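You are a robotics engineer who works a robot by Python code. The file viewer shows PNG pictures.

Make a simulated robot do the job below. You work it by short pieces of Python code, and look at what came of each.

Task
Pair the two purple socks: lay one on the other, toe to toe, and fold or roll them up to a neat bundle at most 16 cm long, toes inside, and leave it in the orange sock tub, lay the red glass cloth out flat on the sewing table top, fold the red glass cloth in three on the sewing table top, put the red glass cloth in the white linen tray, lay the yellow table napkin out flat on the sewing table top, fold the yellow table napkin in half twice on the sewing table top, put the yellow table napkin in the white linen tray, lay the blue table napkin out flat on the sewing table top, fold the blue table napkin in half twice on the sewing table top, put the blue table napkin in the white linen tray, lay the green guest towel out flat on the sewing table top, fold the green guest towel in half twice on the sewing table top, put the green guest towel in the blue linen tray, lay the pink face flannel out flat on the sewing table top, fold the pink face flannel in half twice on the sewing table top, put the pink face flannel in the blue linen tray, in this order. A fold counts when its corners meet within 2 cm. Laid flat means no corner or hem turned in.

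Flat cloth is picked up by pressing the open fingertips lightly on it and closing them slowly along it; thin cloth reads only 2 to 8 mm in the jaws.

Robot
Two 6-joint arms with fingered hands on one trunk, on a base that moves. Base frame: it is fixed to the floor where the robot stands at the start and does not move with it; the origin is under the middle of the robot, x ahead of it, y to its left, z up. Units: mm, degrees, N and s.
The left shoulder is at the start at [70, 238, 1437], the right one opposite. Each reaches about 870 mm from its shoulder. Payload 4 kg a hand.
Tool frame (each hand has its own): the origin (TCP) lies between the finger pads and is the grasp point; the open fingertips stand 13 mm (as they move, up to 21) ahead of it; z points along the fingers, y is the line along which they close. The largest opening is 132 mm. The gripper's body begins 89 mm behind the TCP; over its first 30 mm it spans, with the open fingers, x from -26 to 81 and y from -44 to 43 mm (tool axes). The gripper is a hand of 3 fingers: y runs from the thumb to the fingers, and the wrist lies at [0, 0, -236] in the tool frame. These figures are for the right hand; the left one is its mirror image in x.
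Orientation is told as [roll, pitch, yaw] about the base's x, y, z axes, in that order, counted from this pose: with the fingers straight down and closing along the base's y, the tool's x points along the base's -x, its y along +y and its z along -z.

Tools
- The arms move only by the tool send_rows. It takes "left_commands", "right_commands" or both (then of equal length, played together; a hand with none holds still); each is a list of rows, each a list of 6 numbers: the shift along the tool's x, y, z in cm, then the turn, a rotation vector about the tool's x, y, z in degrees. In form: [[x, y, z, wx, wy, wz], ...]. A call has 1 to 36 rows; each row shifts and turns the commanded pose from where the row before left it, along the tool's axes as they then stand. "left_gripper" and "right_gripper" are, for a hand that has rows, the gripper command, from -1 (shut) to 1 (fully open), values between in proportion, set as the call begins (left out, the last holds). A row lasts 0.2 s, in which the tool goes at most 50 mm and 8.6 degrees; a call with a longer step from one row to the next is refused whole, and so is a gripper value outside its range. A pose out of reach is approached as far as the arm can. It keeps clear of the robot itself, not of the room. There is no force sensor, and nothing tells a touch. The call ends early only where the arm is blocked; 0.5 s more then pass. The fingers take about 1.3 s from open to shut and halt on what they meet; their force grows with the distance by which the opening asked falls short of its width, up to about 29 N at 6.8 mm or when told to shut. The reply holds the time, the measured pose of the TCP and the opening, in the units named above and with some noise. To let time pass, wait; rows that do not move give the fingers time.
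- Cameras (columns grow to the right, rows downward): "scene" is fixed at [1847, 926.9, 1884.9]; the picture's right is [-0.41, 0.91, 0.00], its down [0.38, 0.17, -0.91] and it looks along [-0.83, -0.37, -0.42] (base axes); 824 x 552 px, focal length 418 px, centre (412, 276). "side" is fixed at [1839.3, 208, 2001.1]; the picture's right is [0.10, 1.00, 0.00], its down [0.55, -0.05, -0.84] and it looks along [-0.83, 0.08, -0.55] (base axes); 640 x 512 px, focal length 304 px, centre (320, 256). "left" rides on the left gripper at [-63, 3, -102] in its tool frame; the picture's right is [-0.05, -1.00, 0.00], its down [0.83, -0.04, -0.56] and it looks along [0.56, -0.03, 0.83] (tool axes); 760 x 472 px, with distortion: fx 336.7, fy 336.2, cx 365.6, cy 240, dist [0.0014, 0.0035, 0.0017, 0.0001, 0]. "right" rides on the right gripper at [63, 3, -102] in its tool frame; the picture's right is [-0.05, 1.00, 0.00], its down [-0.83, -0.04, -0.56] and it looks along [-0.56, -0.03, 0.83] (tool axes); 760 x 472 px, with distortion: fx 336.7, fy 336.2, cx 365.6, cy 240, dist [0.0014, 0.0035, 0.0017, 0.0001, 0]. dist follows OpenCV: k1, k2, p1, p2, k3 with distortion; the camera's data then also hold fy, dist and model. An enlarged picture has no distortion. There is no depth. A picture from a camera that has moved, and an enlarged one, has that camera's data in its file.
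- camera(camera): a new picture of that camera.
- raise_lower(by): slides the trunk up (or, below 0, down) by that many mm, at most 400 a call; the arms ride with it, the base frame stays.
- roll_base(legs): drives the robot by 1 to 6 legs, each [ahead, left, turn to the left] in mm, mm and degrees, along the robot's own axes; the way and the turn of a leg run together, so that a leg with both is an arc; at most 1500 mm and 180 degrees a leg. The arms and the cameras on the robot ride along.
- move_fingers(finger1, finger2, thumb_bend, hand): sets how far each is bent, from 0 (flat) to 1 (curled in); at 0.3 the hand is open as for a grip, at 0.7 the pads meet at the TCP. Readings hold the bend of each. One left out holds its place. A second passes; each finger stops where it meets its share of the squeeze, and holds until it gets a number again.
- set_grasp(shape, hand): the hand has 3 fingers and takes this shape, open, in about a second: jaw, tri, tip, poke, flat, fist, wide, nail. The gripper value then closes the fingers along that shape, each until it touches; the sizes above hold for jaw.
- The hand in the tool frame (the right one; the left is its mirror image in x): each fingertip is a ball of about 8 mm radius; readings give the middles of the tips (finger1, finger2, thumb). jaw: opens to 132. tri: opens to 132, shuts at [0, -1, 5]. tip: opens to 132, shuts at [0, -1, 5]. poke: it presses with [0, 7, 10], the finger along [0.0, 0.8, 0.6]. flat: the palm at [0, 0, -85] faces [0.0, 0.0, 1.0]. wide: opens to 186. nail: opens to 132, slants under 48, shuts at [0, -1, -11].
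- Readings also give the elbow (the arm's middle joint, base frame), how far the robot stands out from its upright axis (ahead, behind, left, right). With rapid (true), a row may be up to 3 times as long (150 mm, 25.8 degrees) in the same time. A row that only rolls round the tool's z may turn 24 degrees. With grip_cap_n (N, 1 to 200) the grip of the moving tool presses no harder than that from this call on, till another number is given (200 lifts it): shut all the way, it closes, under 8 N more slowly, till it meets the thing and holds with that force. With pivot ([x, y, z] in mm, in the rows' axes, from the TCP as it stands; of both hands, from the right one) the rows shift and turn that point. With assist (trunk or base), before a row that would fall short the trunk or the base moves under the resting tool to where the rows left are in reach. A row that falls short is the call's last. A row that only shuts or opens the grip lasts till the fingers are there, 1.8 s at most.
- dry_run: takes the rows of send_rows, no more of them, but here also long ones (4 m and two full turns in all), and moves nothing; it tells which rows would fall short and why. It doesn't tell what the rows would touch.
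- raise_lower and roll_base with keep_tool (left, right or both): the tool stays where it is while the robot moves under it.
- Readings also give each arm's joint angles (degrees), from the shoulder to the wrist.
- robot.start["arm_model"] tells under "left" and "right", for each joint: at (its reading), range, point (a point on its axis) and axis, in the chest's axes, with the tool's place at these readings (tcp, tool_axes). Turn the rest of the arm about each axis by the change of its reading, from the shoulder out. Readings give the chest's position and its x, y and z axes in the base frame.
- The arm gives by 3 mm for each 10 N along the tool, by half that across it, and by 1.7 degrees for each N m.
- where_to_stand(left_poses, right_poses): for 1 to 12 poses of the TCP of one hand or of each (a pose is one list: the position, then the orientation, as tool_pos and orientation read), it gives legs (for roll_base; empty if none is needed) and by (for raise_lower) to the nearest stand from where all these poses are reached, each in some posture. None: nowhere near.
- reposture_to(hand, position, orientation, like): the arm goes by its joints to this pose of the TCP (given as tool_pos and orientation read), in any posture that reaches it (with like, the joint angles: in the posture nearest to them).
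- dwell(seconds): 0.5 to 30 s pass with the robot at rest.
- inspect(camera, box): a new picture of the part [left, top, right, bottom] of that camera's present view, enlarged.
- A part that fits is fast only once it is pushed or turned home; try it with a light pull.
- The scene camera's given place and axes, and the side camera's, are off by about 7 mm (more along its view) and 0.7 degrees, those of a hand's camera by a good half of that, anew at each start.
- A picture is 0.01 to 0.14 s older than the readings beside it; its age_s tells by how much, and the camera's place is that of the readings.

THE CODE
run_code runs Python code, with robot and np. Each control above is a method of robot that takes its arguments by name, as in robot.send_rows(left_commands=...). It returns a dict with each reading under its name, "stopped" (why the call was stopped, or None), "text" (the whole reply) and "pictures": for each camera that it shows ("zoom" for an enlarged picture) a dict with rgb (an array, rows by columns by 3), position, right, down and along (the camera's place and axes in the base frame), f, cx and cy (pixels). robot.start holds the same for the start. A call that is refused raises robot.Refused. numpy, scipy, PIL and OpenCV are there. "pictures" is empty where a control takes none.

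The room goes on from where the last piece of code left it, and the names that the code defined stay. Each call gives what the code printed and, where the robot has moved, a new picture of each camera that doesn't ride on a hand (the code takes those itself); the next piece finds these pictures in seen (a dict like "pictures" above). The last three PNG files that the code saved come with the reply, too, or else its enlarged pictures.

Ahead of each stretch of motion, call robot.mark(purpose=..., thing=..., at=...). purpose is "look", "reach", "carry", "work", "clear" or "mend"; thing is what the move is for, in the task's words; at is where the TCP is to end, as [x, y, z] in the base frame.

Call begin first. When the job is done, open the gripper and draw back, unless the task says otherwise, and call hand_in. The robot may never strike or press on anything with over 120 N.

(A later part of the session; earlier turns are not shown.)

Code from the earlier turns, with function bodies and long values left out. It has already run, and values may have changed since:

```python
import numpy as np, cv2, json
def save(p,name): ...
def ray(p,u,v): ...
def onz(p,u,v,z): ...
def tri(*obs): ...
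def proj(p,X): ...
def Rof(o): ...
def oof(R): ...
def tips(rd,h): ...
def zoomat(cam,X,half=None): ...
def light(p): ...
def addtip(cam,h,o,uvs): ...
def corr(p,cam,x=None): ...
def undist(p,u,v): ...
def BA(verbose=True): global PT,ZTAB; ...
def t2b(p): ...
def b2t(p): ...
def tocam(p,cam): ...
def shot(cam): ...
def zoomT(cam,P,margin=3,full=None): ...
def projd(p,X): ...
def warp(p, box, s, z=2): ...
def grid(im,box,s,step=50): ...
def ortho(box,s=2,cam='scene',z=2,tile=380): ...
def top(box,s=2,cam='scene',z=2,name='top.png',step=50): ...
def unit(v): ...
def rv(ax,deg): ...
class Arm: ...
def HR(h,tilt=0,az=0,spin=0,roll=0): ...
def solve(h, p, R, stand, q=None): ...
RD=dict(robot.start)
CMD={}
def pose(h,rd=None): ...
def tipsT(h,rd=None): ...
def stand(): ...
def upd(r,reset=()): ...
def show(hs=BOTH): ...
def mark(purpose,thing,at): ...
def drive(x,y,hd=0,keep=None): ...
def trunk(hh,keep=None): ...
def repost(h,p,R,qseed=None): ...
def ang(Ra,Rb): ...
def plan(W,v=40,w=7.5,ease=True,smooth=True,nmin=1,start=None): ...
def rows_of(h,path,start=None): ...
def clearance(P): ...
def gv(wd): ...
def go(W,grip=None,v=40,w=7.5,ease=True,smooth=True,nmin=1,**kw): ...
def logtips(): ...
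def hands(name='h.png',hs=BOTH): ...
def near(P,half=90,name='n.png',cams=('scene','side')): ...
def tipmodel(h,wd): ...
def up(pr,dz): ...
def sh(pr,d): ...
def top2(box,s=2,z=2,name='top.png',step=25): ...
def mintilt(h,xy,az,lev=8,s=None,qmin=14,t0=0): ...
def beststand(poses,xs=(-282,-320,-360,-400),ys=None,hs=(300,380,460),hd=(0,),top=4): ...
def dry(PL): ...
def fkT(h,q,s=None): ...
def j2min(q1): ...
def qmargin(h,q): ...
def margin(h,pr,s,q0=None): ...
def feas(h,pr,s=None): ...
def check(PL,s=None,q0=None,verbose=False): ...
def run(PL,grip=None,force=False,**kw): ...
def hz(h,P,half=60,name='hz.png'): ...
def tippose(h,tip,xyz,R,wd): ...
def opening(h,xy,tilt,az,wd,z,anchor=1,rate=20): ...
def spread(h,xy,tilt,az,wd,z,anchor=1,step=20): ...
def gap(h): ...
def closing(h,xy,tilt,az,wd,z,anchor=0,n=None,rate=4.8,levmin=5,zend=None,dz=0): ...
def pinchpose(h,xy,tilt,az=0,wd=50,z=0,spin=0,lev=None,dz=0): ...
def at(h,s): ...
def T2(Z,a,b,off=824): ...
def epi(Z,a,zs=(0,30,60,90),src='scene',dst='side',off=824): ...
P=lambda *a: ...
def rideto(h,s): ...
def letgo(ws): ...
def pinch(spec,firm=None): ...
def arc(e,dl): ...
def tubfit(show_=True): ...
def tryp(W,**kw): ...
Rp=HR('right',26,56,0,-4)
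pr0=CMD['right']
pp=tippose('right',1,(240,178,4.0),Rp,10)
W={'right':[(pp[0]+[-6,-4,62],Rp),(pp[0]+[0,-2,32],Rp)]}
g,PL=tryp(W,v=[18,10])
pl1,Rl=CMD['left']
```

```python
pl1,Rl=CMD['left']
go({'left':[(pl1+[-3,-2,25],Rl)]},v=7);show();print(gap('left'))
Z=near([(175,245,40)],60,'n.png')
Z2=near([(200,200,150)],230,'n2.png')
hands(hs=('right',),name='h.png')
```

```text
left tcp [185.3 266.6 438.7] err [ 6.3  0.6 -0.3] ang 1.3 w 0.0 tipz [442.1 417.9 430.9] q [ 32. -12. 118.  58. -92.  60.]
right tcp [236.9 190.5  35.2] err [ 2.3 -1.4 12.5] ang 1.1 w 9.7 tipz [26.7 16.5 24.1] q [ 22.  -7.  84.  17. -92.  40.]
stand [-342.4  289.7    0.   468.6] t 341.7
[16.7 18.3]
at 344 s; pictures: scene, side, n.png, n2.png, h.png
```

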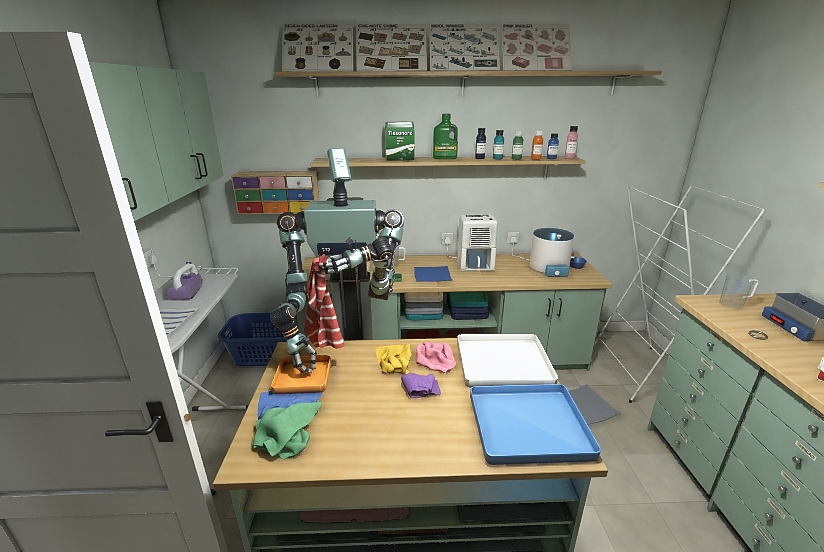

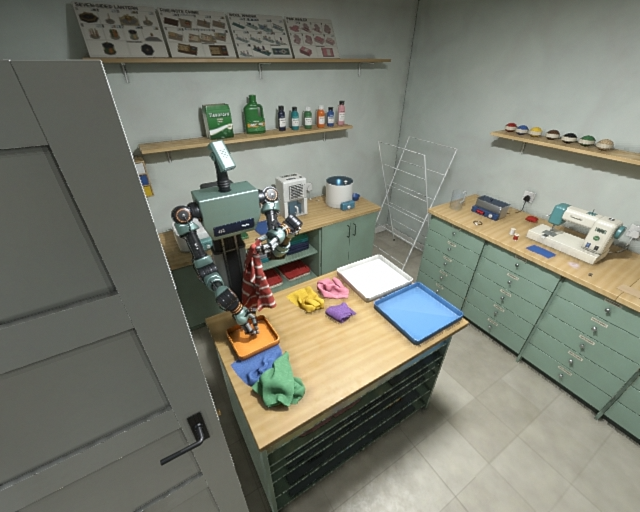

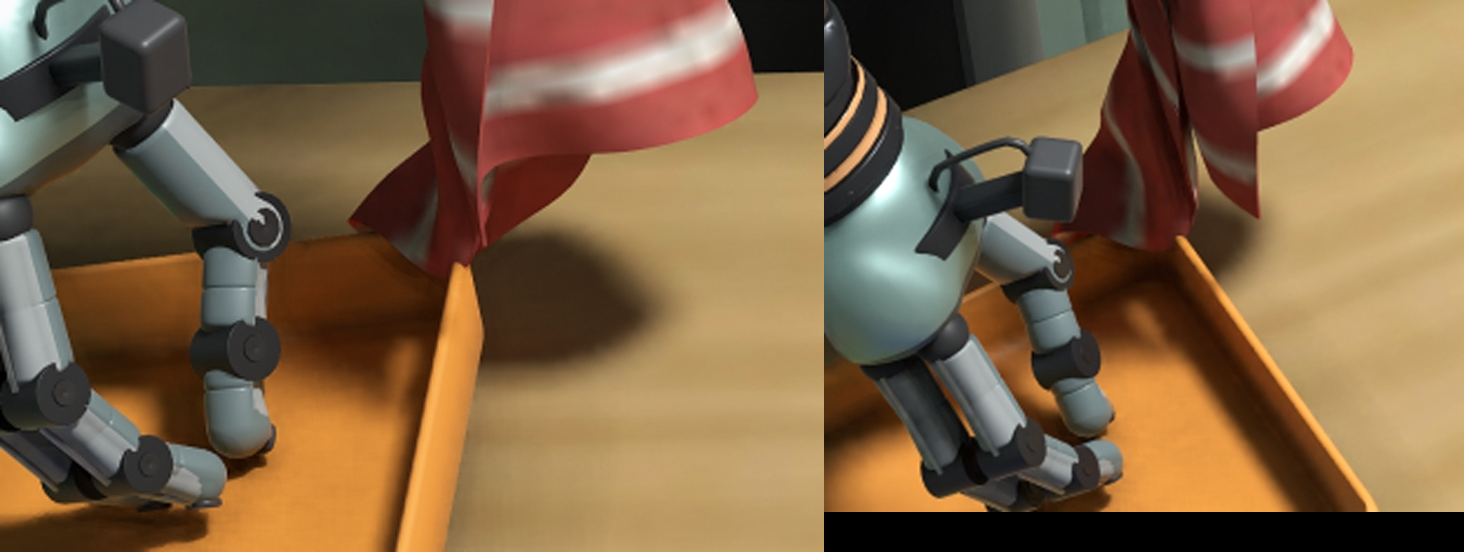

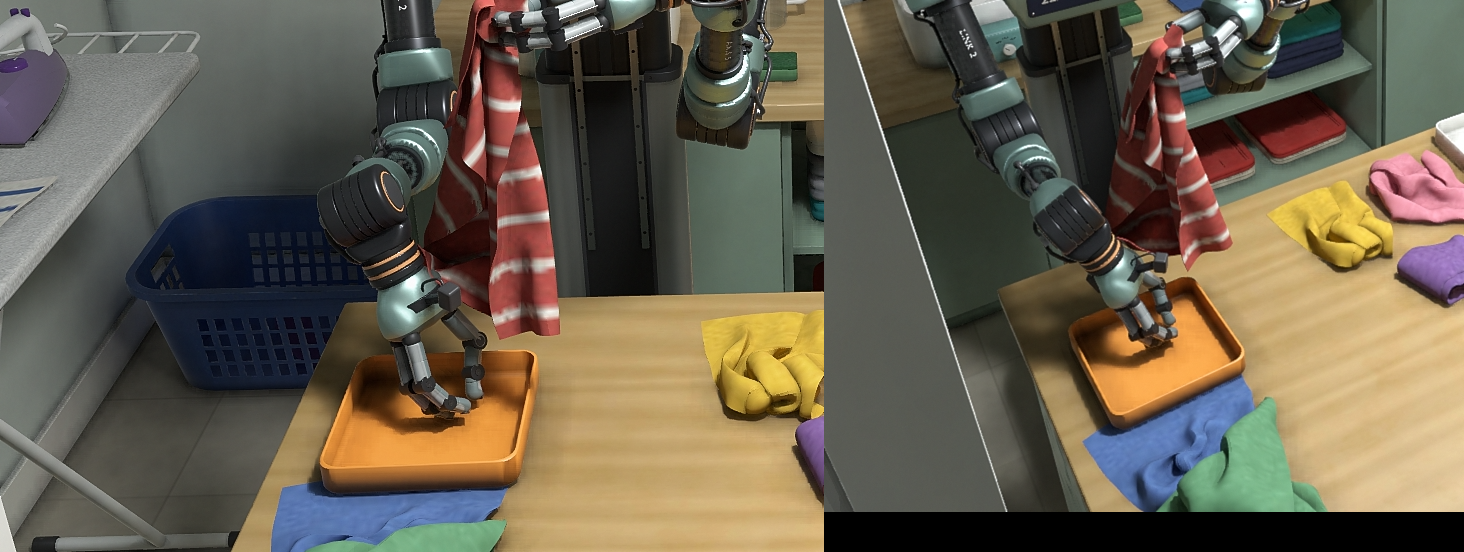

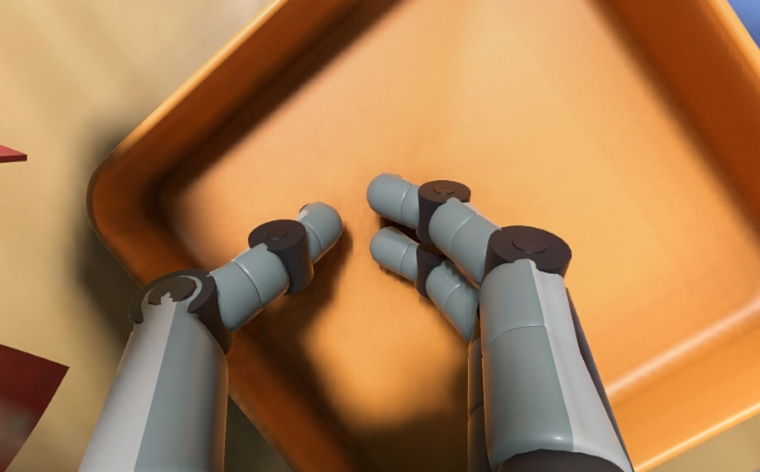

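```python
show()
top2((100,420,0,330),1.8,38,'t2.png',50)
Z=near([(190,260,250)],200,'n.png')
```

```text
left tcp [185.3 266.6 438.7] err [ 6.3  0.6 -0.3] ang 1.3 w 0.0 tipz [442.1 417.9 430.9] q [ 32. -12. 118.  58. -92.  60.]
right tcp [236.9 190.5  35.2] err [ 2.3 -1.4 12.5] ang 1.1 w 9.7 tipz [26.7 16.5 24.1] q [ 22.  -7.  84.  17. -92.  40.]
stand [-342.4  289.7    0.   468.6] t 341.7
at 347 s; pictures: t2.png, n.png
```

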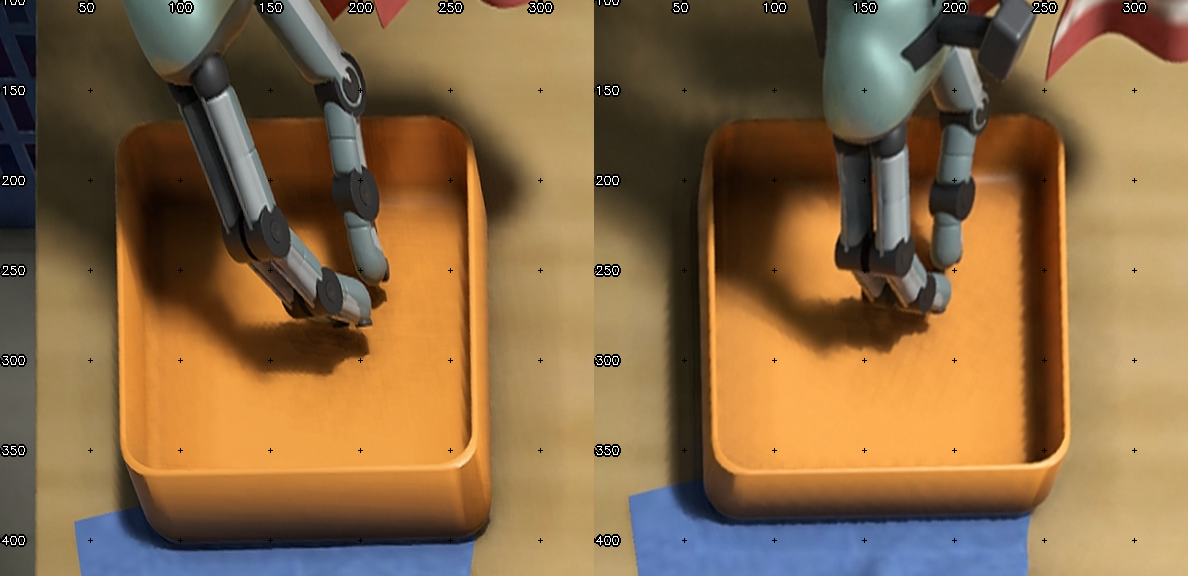

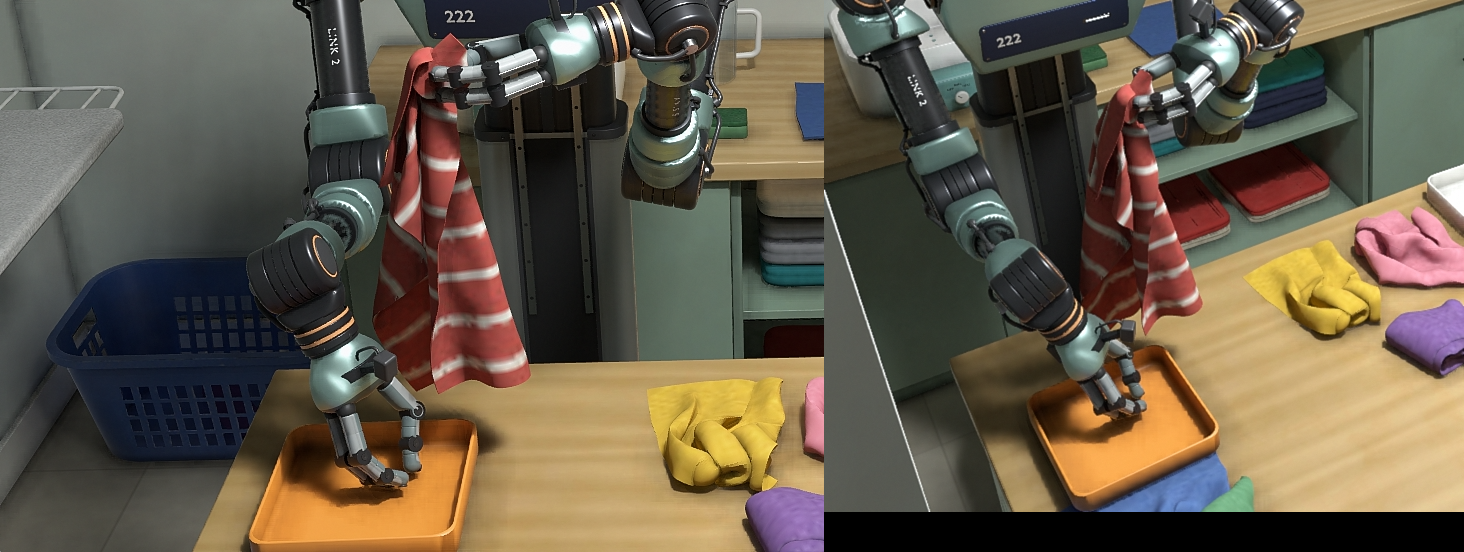

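```python
Rh=HR('right',20,14,0,-4)
a=(P(200,166,27),Rh);b=(P(58,137,27),Rh)
cL=(P(190,500,455),HR('left',80,45))
print(feas('right',a),feas('right',b),feas('left',cL))
Zs=near([(345,620,15)],85,'n.png')
top2((250,450,510,740),2.8,25,'t2.png',25)
print(robot.start.keys())
print([k for k in RD.keys()])
```

```text
(0.0, -6, 156, [12, -15, 97, -7, -91, 76]) (0.0, -9, 189, [-14, -18, 126, -7, -93, 68]) (0.0, 16, 362, [16, 67, 128, 91, -37, 82])
dict_keys(['stopped', 'text', 'clock', 'left_tool_pos', 'left_orientation', 'left_width', 'left_shape', 'left_bend', 'left_fingertips', 'left_joint angles', 'left_elbow', 'right_tool_pos', 'right_orientation', 'right_width', 'right_shape', 'right_bend', 'right_fingertips', 'right_joint angles', 'right_elbow', 'trunk travel left (down, up)', 'robot x, y, heading', 'stands out', 'chest position', 'chest axes', 'pictures', 'arm_model'])
['stopped', 'text', 'clock', 'left_tool_pos', 'left_orientation', 'left_width', 'left_shape', 'left_bend', 'left_fingertips', 'left_joint angles', 'left_elbow', 'right_tool_pos', 'right_orientation', 'right_width', 'right_shape', 'right_bend', 'right_fingertips', 'right_joint angles', 'right_elbow', 'trunk travel left (down, up)', 'robot x, y, heading', 'stands out', 'chest position', 'chest axes', 'pictures', 'arm_model', "left joints allow a turn about the tool's z of", "right joints allow a turn about the tool's z of", 'left hand out of reach, approached as far as the arm can']
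at 348 s; pictures: n.png, t2.png
```

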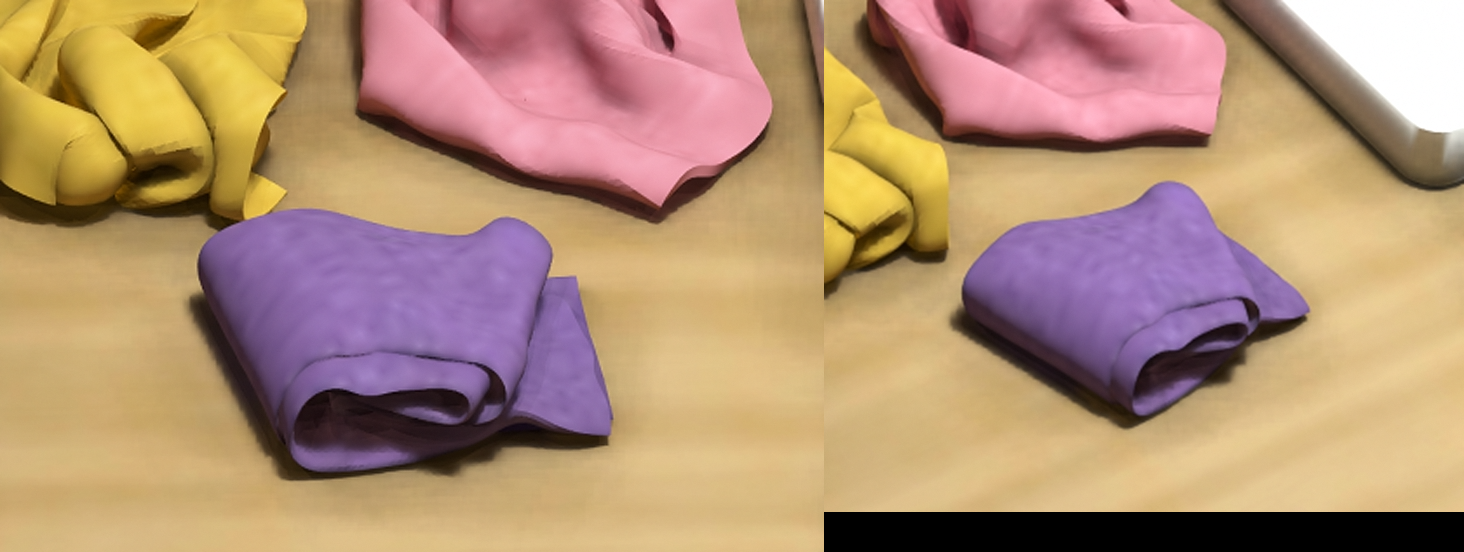

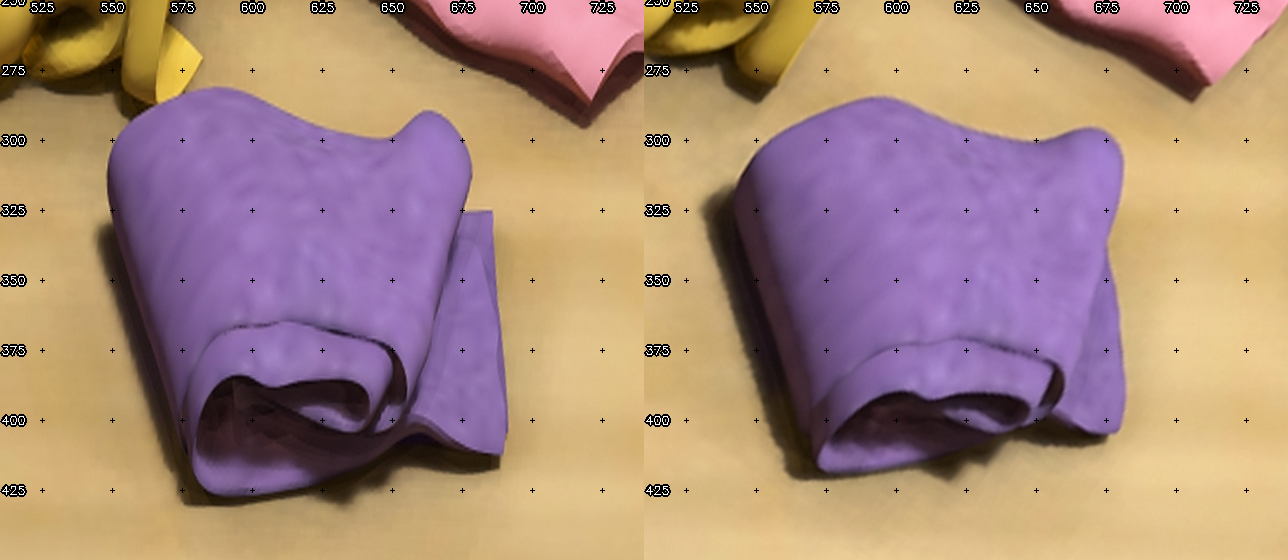

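```python
Rh=HR('right',22,36,0,-4)
a=(P(205,134,29),Rh);b=(P(62,101,29),Rh)
cL=(P(215,470,455),HR('left',78,42))
print(feas('right',a),feas('right',b),feas('left',cL))
pr0=CMD['right'];pl0=CMD['left']
W={'right':[(pr0[0]+[-4,-8,12],pr0[1]),a,(P(134,117,29),Rh),b],'left':[(pl0[0]+[3,15,3],pl0[1]),(P(195,350,450),HR('left',80,58)),(P(205,415,453),HR('left',79,50)),cL]}
g,PL=tryp(W,v=[20,34,26,22]);print(g,len(PL['left']))
if g:
    mark('mend','orange sock tub',b[0])
    run(PL);show()
    top2((-10,420,0,330),1.6,38,'t2.png',50)
```

```text
(0.0, 6, 150, [15, -3, 95, 13, -94, 58]) (0.0, 14, 181, [-10, 5, 124, 20, -96, 62]) (0.0, 17, 243, [27, 40, 127, 69, -63, 88])
True 11
left tcp [223.3 472.8 455.8] err [8.3 2.8 0.8] ang 1.0 w 0.0 tipz [458.7 435.3 447.7] q [ 29.  39. 126.  70. -65.  88.]
right tcp [61.5 99.7 30.1] err [-0.5 -1.3  1.1] ang 0.1 w 9.6 tipz [20.4 11.5 19.1] q [-11.   6. 124.  21. -96.  62.]
stand [-341.7  290.8    0.   469.8] t 351.7
at 353 s; pictures: scene, side, t2.png
```

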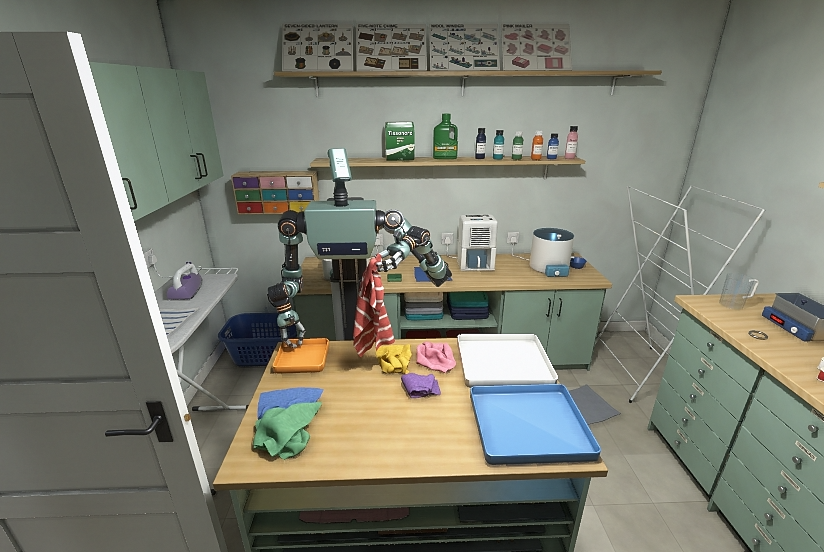

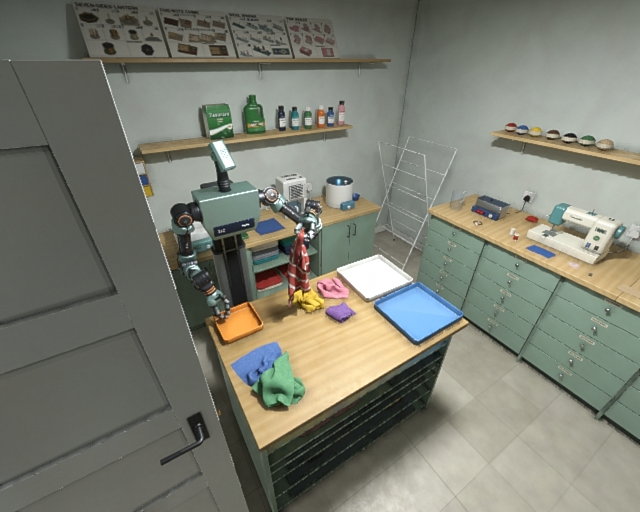

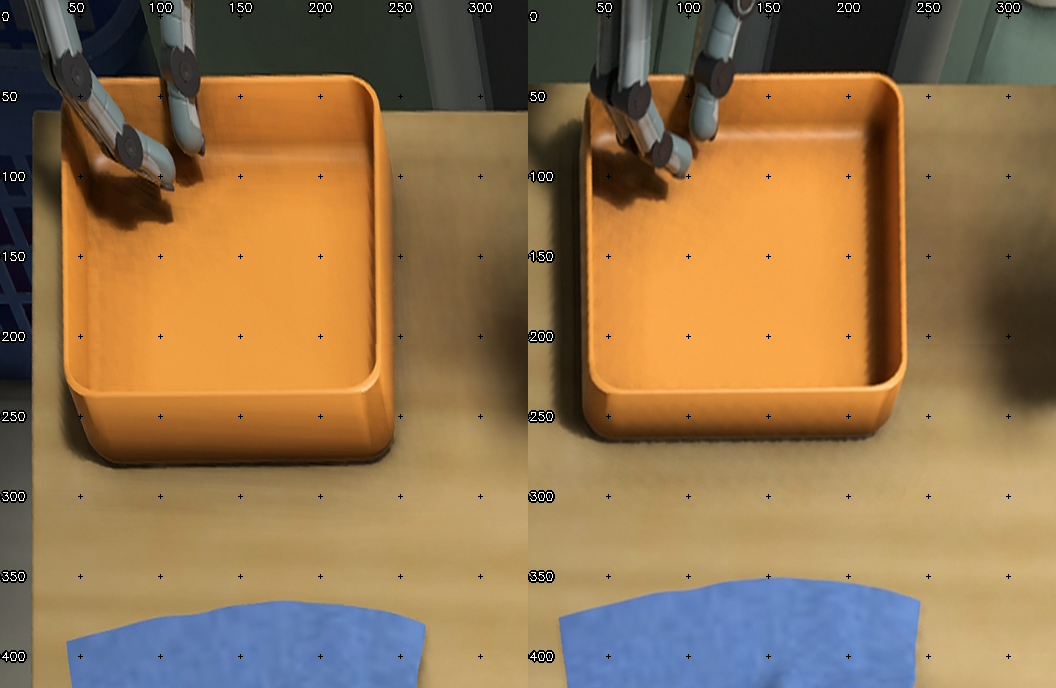

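```python
CMD['left']=pose('left')
sS=dict(xy=(351,621),tilt=18,az=7,wd=132,z=2.5)
aS=at('right',sS)
print(aS[0])
for y in (680,700,720,740,760):
    s=(-330,y,0,470)
    print(y,feas('right',aS,s),feas('right',up(aS,90),s)[:2])
# place in tub
for y in (290,330,370,410):
    s=(-330,y,0,470)
    print('tub',y,[feas('right',(P(136,137,z),HR('right',18,az)),s)[:2] for z,az in ((20,7),(20,40),(20,70),(100,40))])
```

```text
[349.6 620.5  16.7]
680 (0.0, -1, 186, [44, -18, 44, -17, -72, 96]) (0.0, -3)
700 (0.0, 0, 186, [43, -16, 47, -15, -73, 94]) (0.0, -1)
720 (0.0, 2, 186, [42, -15, 50, -13, -74, 92]) (0.0, 1)
740 (0.0, 3, 186, [41, -13, 52, -12, -75, 91]) (0.0, 3)
760 (0.0, 5, 186, [40, -11, 54, -10, -76, 89]) (0.0, 5)
tub 290 [(0.0, -10), (0.0, 0), (0.0, 6), (0.0, -2)]
tub 330 [(0.0, 0), (0.0, 10), (0.0, 11), (0.0, 2)]
tub 370 [(0.0, 10), (0.0, 18), (0.0, 13), (0.0, 5)]
tub 410 [(0.0, 21), (0.0, 21), (0.0, 16), (0.0, 10)]
at 353 s; pictures: none, as the robot has not moved
```

```python
s0=stand();S1=(-330,730)
dxy=np.array([S1[0]-s0[0],S1[1]-s0[1],0])
pre=(aS[0]+[0,0,85]-dxy,aS[1])
pr0=CMD['right']
mark('reach','purple socks',aS[0])
W={'right':[(pr0[0]+[10,0,12],pr0[1]),(pr0[0]+[45,6,55],HR('right',22,30)),pre]}
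g,PL=tryp(W,v=[20,40,45]);print(g,len(PL['right']))
if g:
    n=3
    run({'right':PL['right'][:n]});run({'right':PL['right'][n:]},grip={'right':132})
    drive(*S1);show()
    print(CMD['right'][0],CMD['left'][0])
    Zs=near([(345,620,40)],110,'n.png')
    hands(hs=('right',),name='h.png')
```

```text
right rows 9 ikerr 0.0 clear 175 maxdq 14 min|q5| 89 margins [ 57.  -3.  19. 143.  10.  83.] q [ 43. -15.  63. -13. -89.  89.]
right hand would fall short: row 5, 6, 7, 8, 9 (row 5: the arm would meet the robot's body; short by 35.0 mm and 4.0 degrees; another posture of the arm reaches the last pose; with assist the robot looks for a place from which the rows are in reach)
right fing
False 9
at 353 s; pictures: scene, side
```

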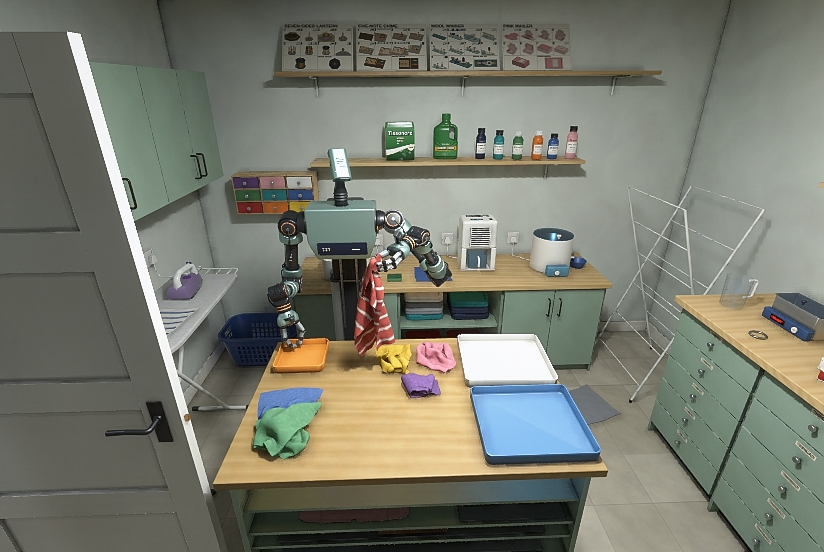

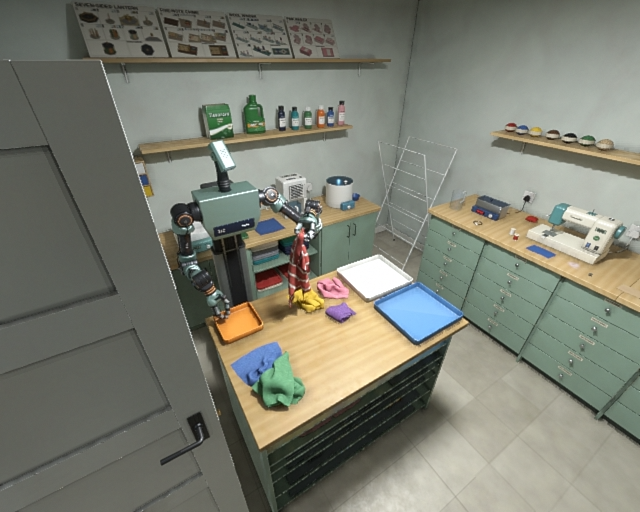

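```python
S1=(-330,755)
dxy=np.array([S1[0]-s0[0],S1[1]-s0[1],0])
pre=(aS[0]+[0,0,85]-dxy,aS[1])
W={'right':[(pr0[0]+[10,0,12],pr0[1]),(pr0[0]+[45,0,55],HR('right',23,32)),(P(230,112,100),HR('right',20,18)),pre]}
g,PL=tryp(W,v=[20,40,45,45]);print(g,len(PL['right']))
if g:
    n=4
    run({'right':PL['right'][:n]});run({'right':PL['right'][n:]},grip={'right':132})
    drive(*S1);show()
    print(CMD['right'][0],CMD['left'][0])
    Zs=near([(345,620,40)],110,'n.png')
    hands(hs=('right',),name='h.png')
```

```text
True 9
left tcp [237.7 951.8 455.2] err [0. 0. 0.] ang 0.0 w 0.0 tipz [458.1 434.6 447.1] q [ 29.  39. 126.  70. -65.  88.]
right tcp [353.6 634.  100.4] err [0. 0. 0.] ang 0.0 w 130.2 tipz [94.3 85.7 85.8] q [ 41. -12.  68. -11. -91.  87.]
stand [-324.   769.6    0.   470.1] t 360.7
[353.6 634.  100.4] [237.7 951.8 455.2]
at 362 s; pictures: scene, side, n.png, h.png
```

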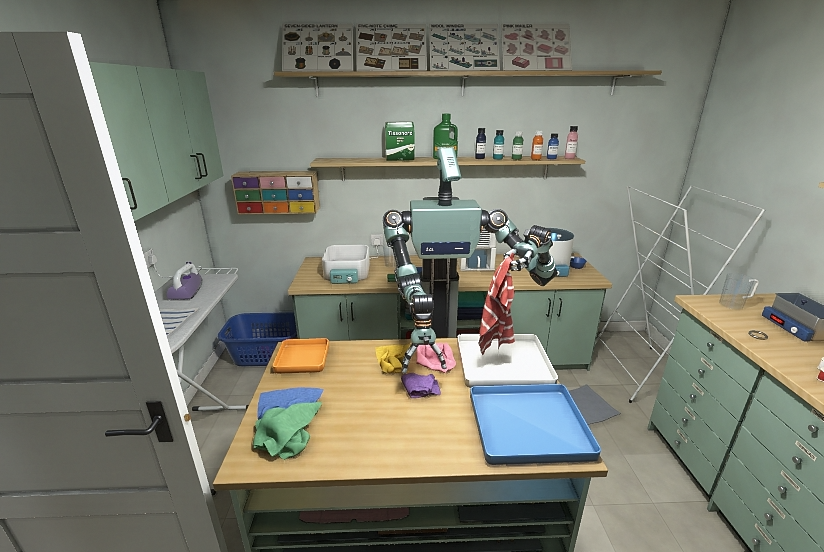

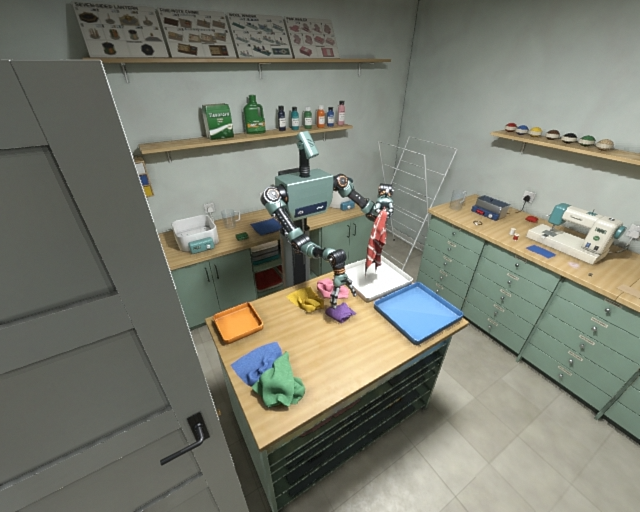

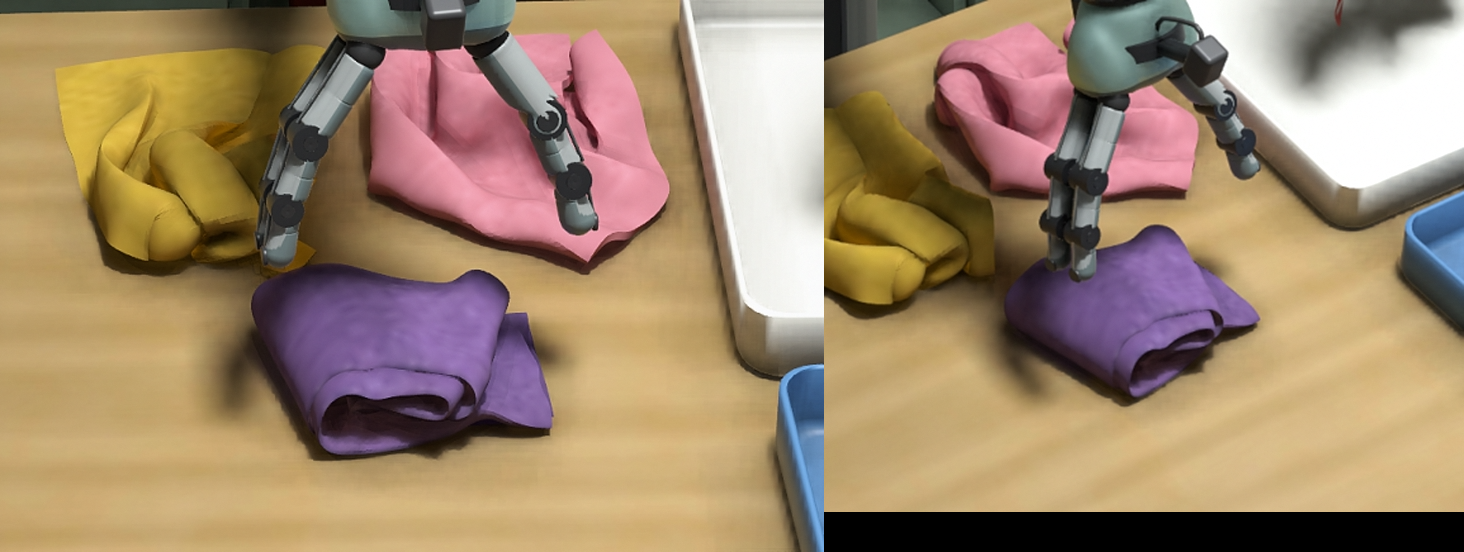

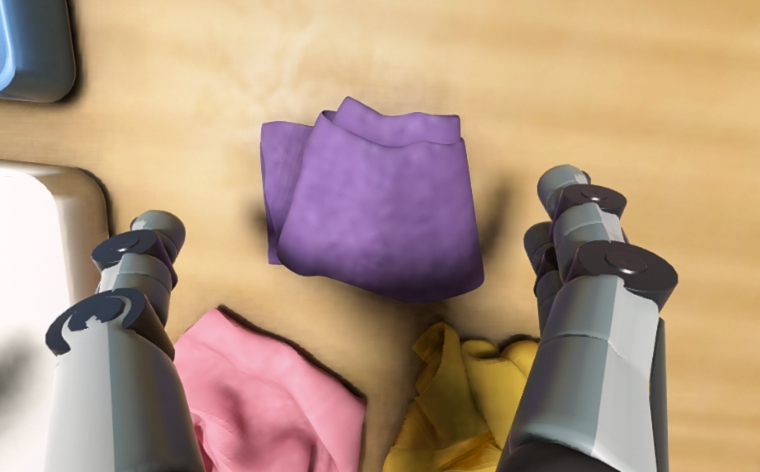

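```python
Rr=shot('right')
for n,uv,z in (('tail far',(262,124),4),('tail near',(269,263),4),('fold far',(466,140),22),('fold near',(484,280),22),('roll L near',(278,255),25),('far edge',(400,113),15),('near edge',(400,298),25)):
    print(n,onz(Rr,*uv,z))
sS=dict(xy=(348,621),tilt=18,az=7,wd=131,z=2.2)
aS=at('right',sS)
go({'right':[(aS[0]+[1,2,45],aS[1]),aS]},v=[30,16])
show(('right',));print(tipsT('right'))
Zs=near([(345,620,20)],95,'n.png')
hands(hs=('right',),name='h.png')
```

```text
tail far [390.8 695.3   4. ]
tail near [300.  690.3   4. ]
fold far [391.3 573.2  22. ]
fold near [305.8 547.2  22. ]
roll L near [313.6 679.5  25. ]
far edge [403.3 612.3  15. ]
near edge [290.4 600.8  25. ]
right tcp [347.  620.5  18.2] err [0.3 0.1 1.8] ang 0.3 w 130.2 tipz [12.   3.4  3.8] q [ 37. -10.  60.  -9. -79.  88.]
stand [-324.8  767.3    0.   469.4] t 365.8
[[369.1 548.5  20. ]
 [347.  546.   11.4]
 [338.2 694.5  11.8]]
at 366 s; pictures: scene, side, n.png, h.png
```

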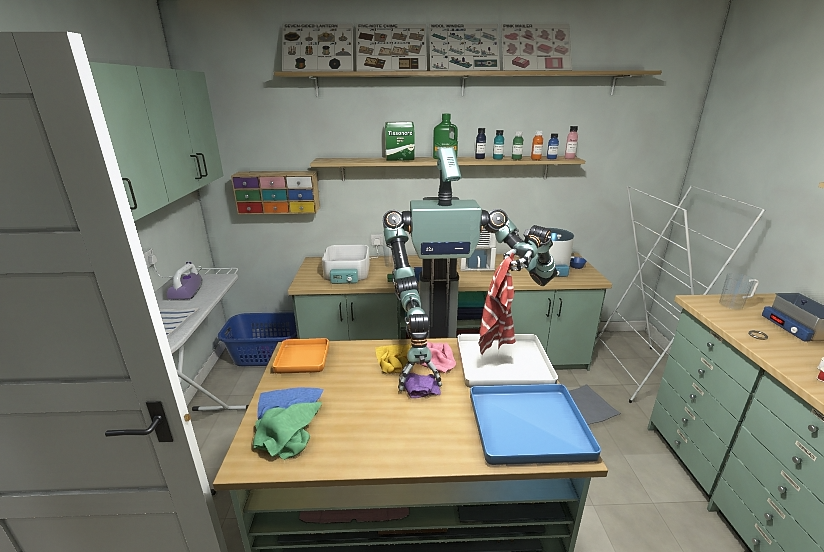

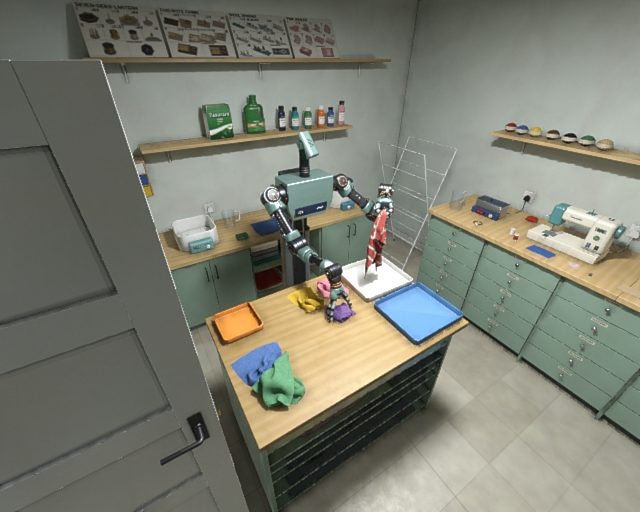

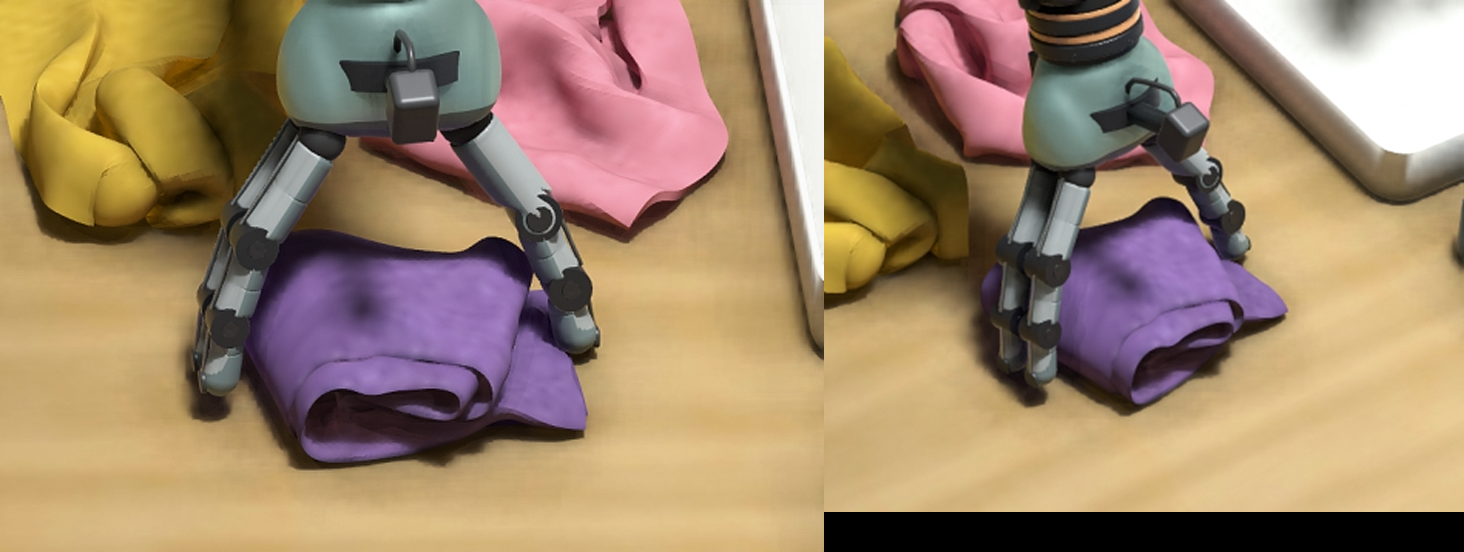

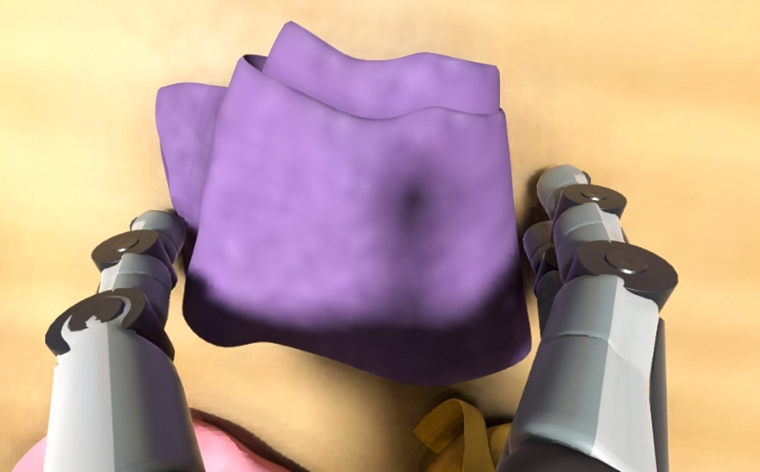

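```python
cl=closing('right',xy=(348,621),tilt=18,az=7,wd=131,z=2.2,zend=3.0)
n=16
run({'right':cl[:n]},grip={'right':55},grip_cap_n=7)
show(('right',));print(tipsT('right'))
Zs=near([(345,620,20)],95,'n.png')
hands(hs=('right',),name='h.png')
```

```text
right tcp [346.6 620.9  18.2] err [-0.1  0.2  1.3] ang 0.2 w 43.3 tipz [10.9  3.8  4.1] q [ 37. -11.  60. -12. -79.  88.]
stand [-325.3  767.3    0.   469.3] t 369.7
[[363.  597.3  18.9]
 [340.2 595.6  11.8]
 [343.9 654.7  12.1]]
at 370 s; pictures: scene, side, n.png, h.png
```

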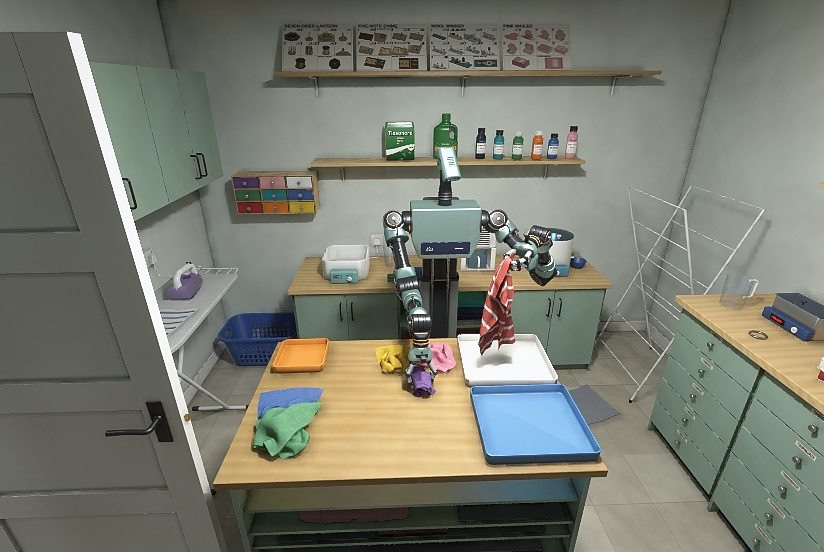

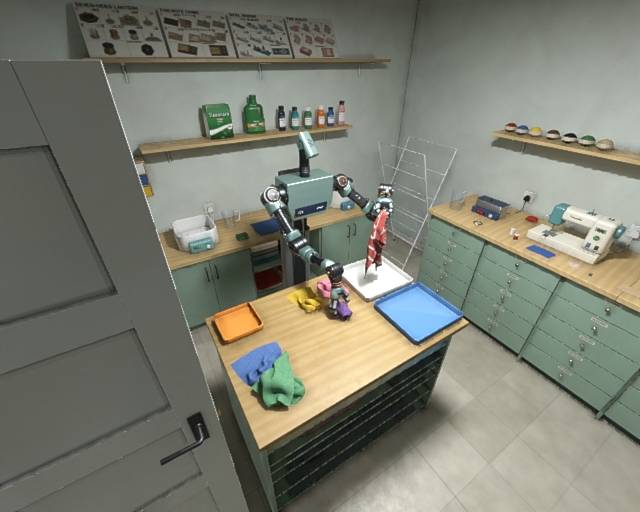

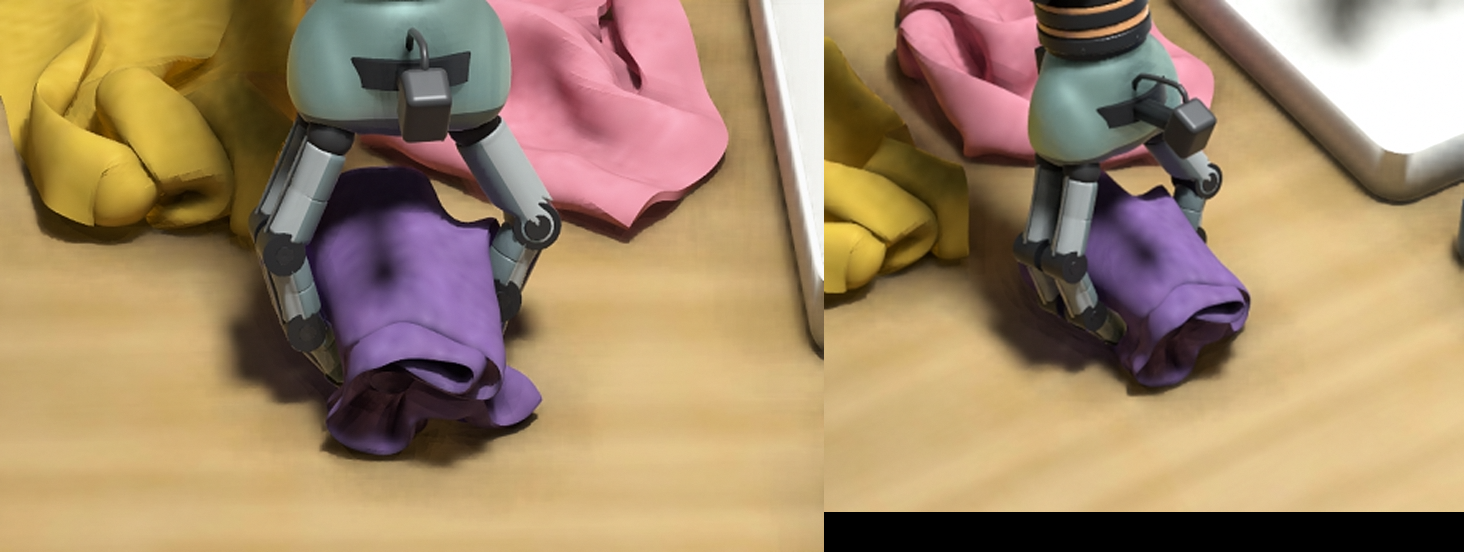

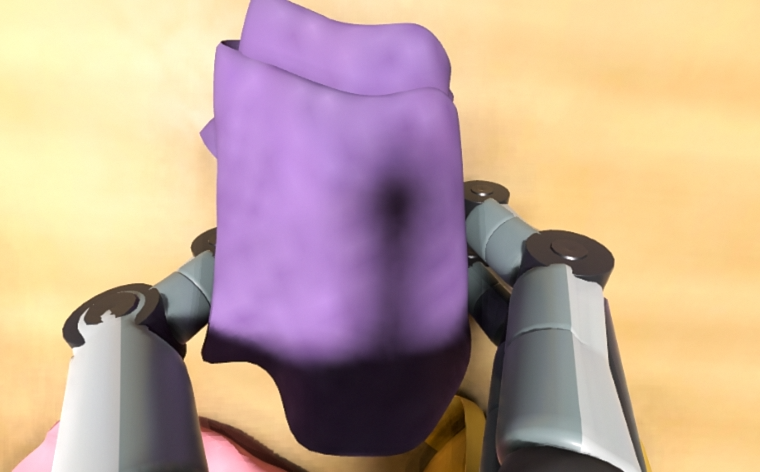

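```python
run({'right':cl[n:n+3]},grip={'right':30},grip_cap_n=7)
print(RD['right_width'])
mark('carry','purple socks',(136,137,20))
go({'right':[up(CMD['right'],38)]},v=16)
show(('right',));print(tipsT('right'))
Zs=near([(345,620,40)],95,'n.png')
hands(hs=('right',),name='h.png')
```

```text
31.6
right tcp [346.7 619.6  55.1] err [ 0.1 -1.   0.1] ang 0.3 w 27.4 tipz [47.  39.7 41. ] q [ 38. -12.  65. -13. -85.  87.]
stand [-324.8  767.6    0.   469.3] t 372.5
[[361.6 604.7  55. ]
 [338.5 601.3  47.7]
 [344.7 645.6  49. ]]
at 373 s; pictures: scene, side, n.png, h.png
```

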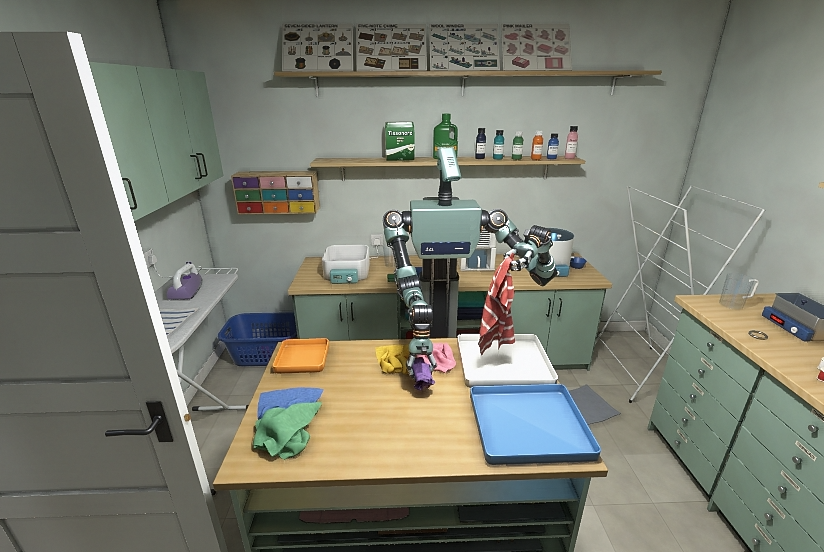

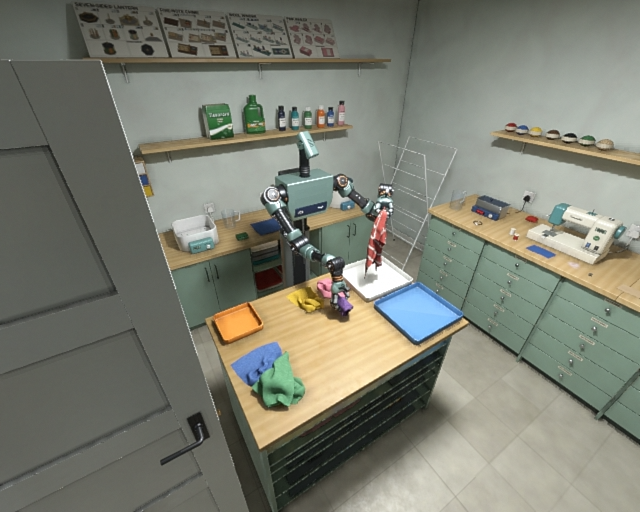

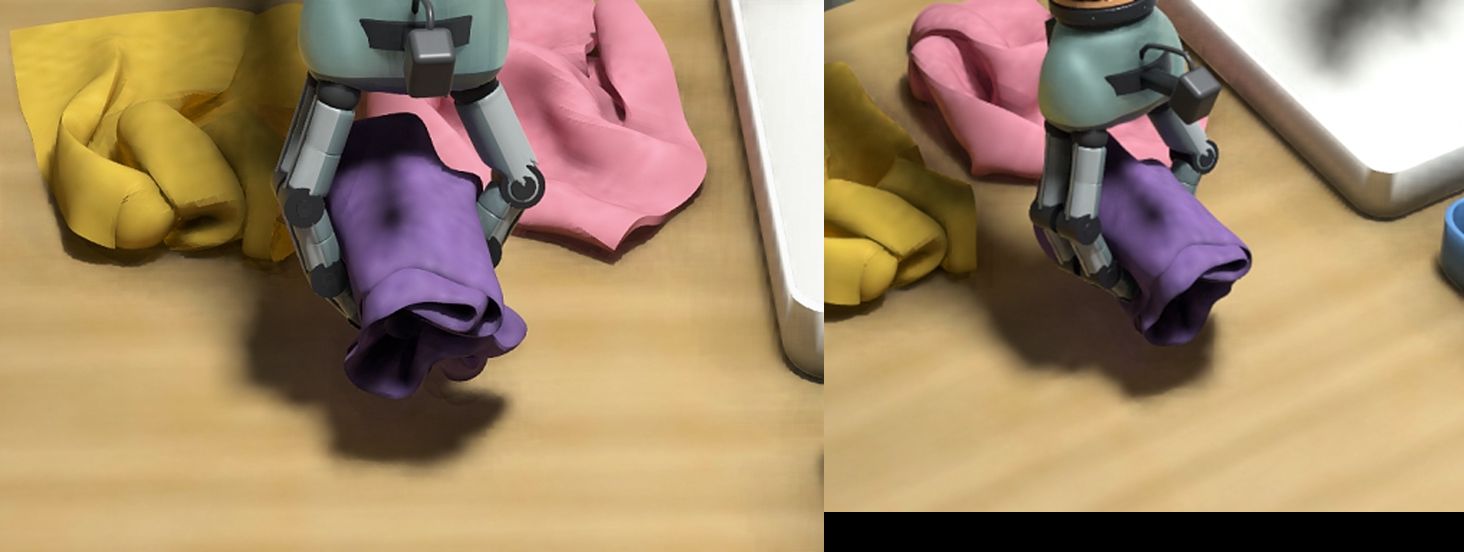

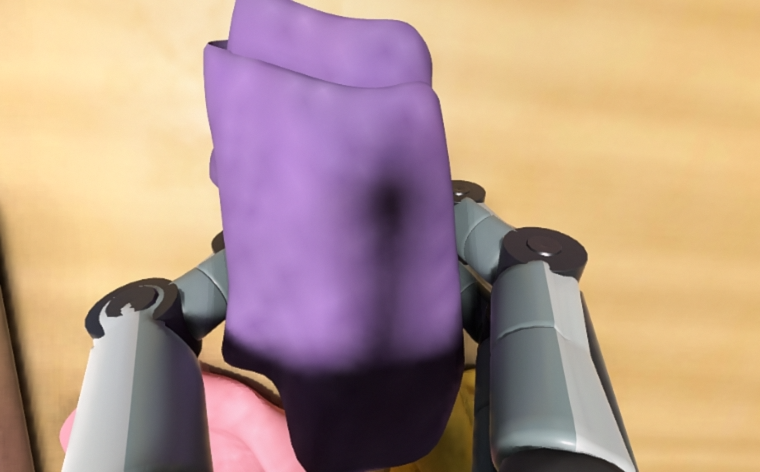

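```python
s0=stand();S2=(-328,432)
dxy=np.array([S2[0]-s0[0],S2[1]-s0[1],0])
Rs=CMD['right'][1]
pre=(P(137,137,100)-dxy,Rs)
W={'right':[(CMD['right'][0]+[-12,-10,36],Rs),pre]}
g,PL=tryp(W,v=[25,40]);print(g,len(PL['right']))
if g:
    run(PL)
    drive(*S2);show()
    Zs=near([(136,137,50)],130,'n.png')
    hands(hs=('right',),name='h.png')
```

```text
True 9
left tcp [240.1 617.2 454.7] err [0. 0. 0.] ang 0.0 w 0.0 tipz [457.6 434.2 446.5] q [ 29.  39. 126.  70. -65.  88.]
right tcp [141.6 136.6  99.8] err [0. 0. 0.] ang 0.0 w 27.0 tipz [91.7 84.4 85.7] q [   4.   16.  123.   14. -108.   91.]
stand [-323.7  433.1    0.   470.3] t 377.8
at 379 s; pictures: scene, side, n.png, h.png
```

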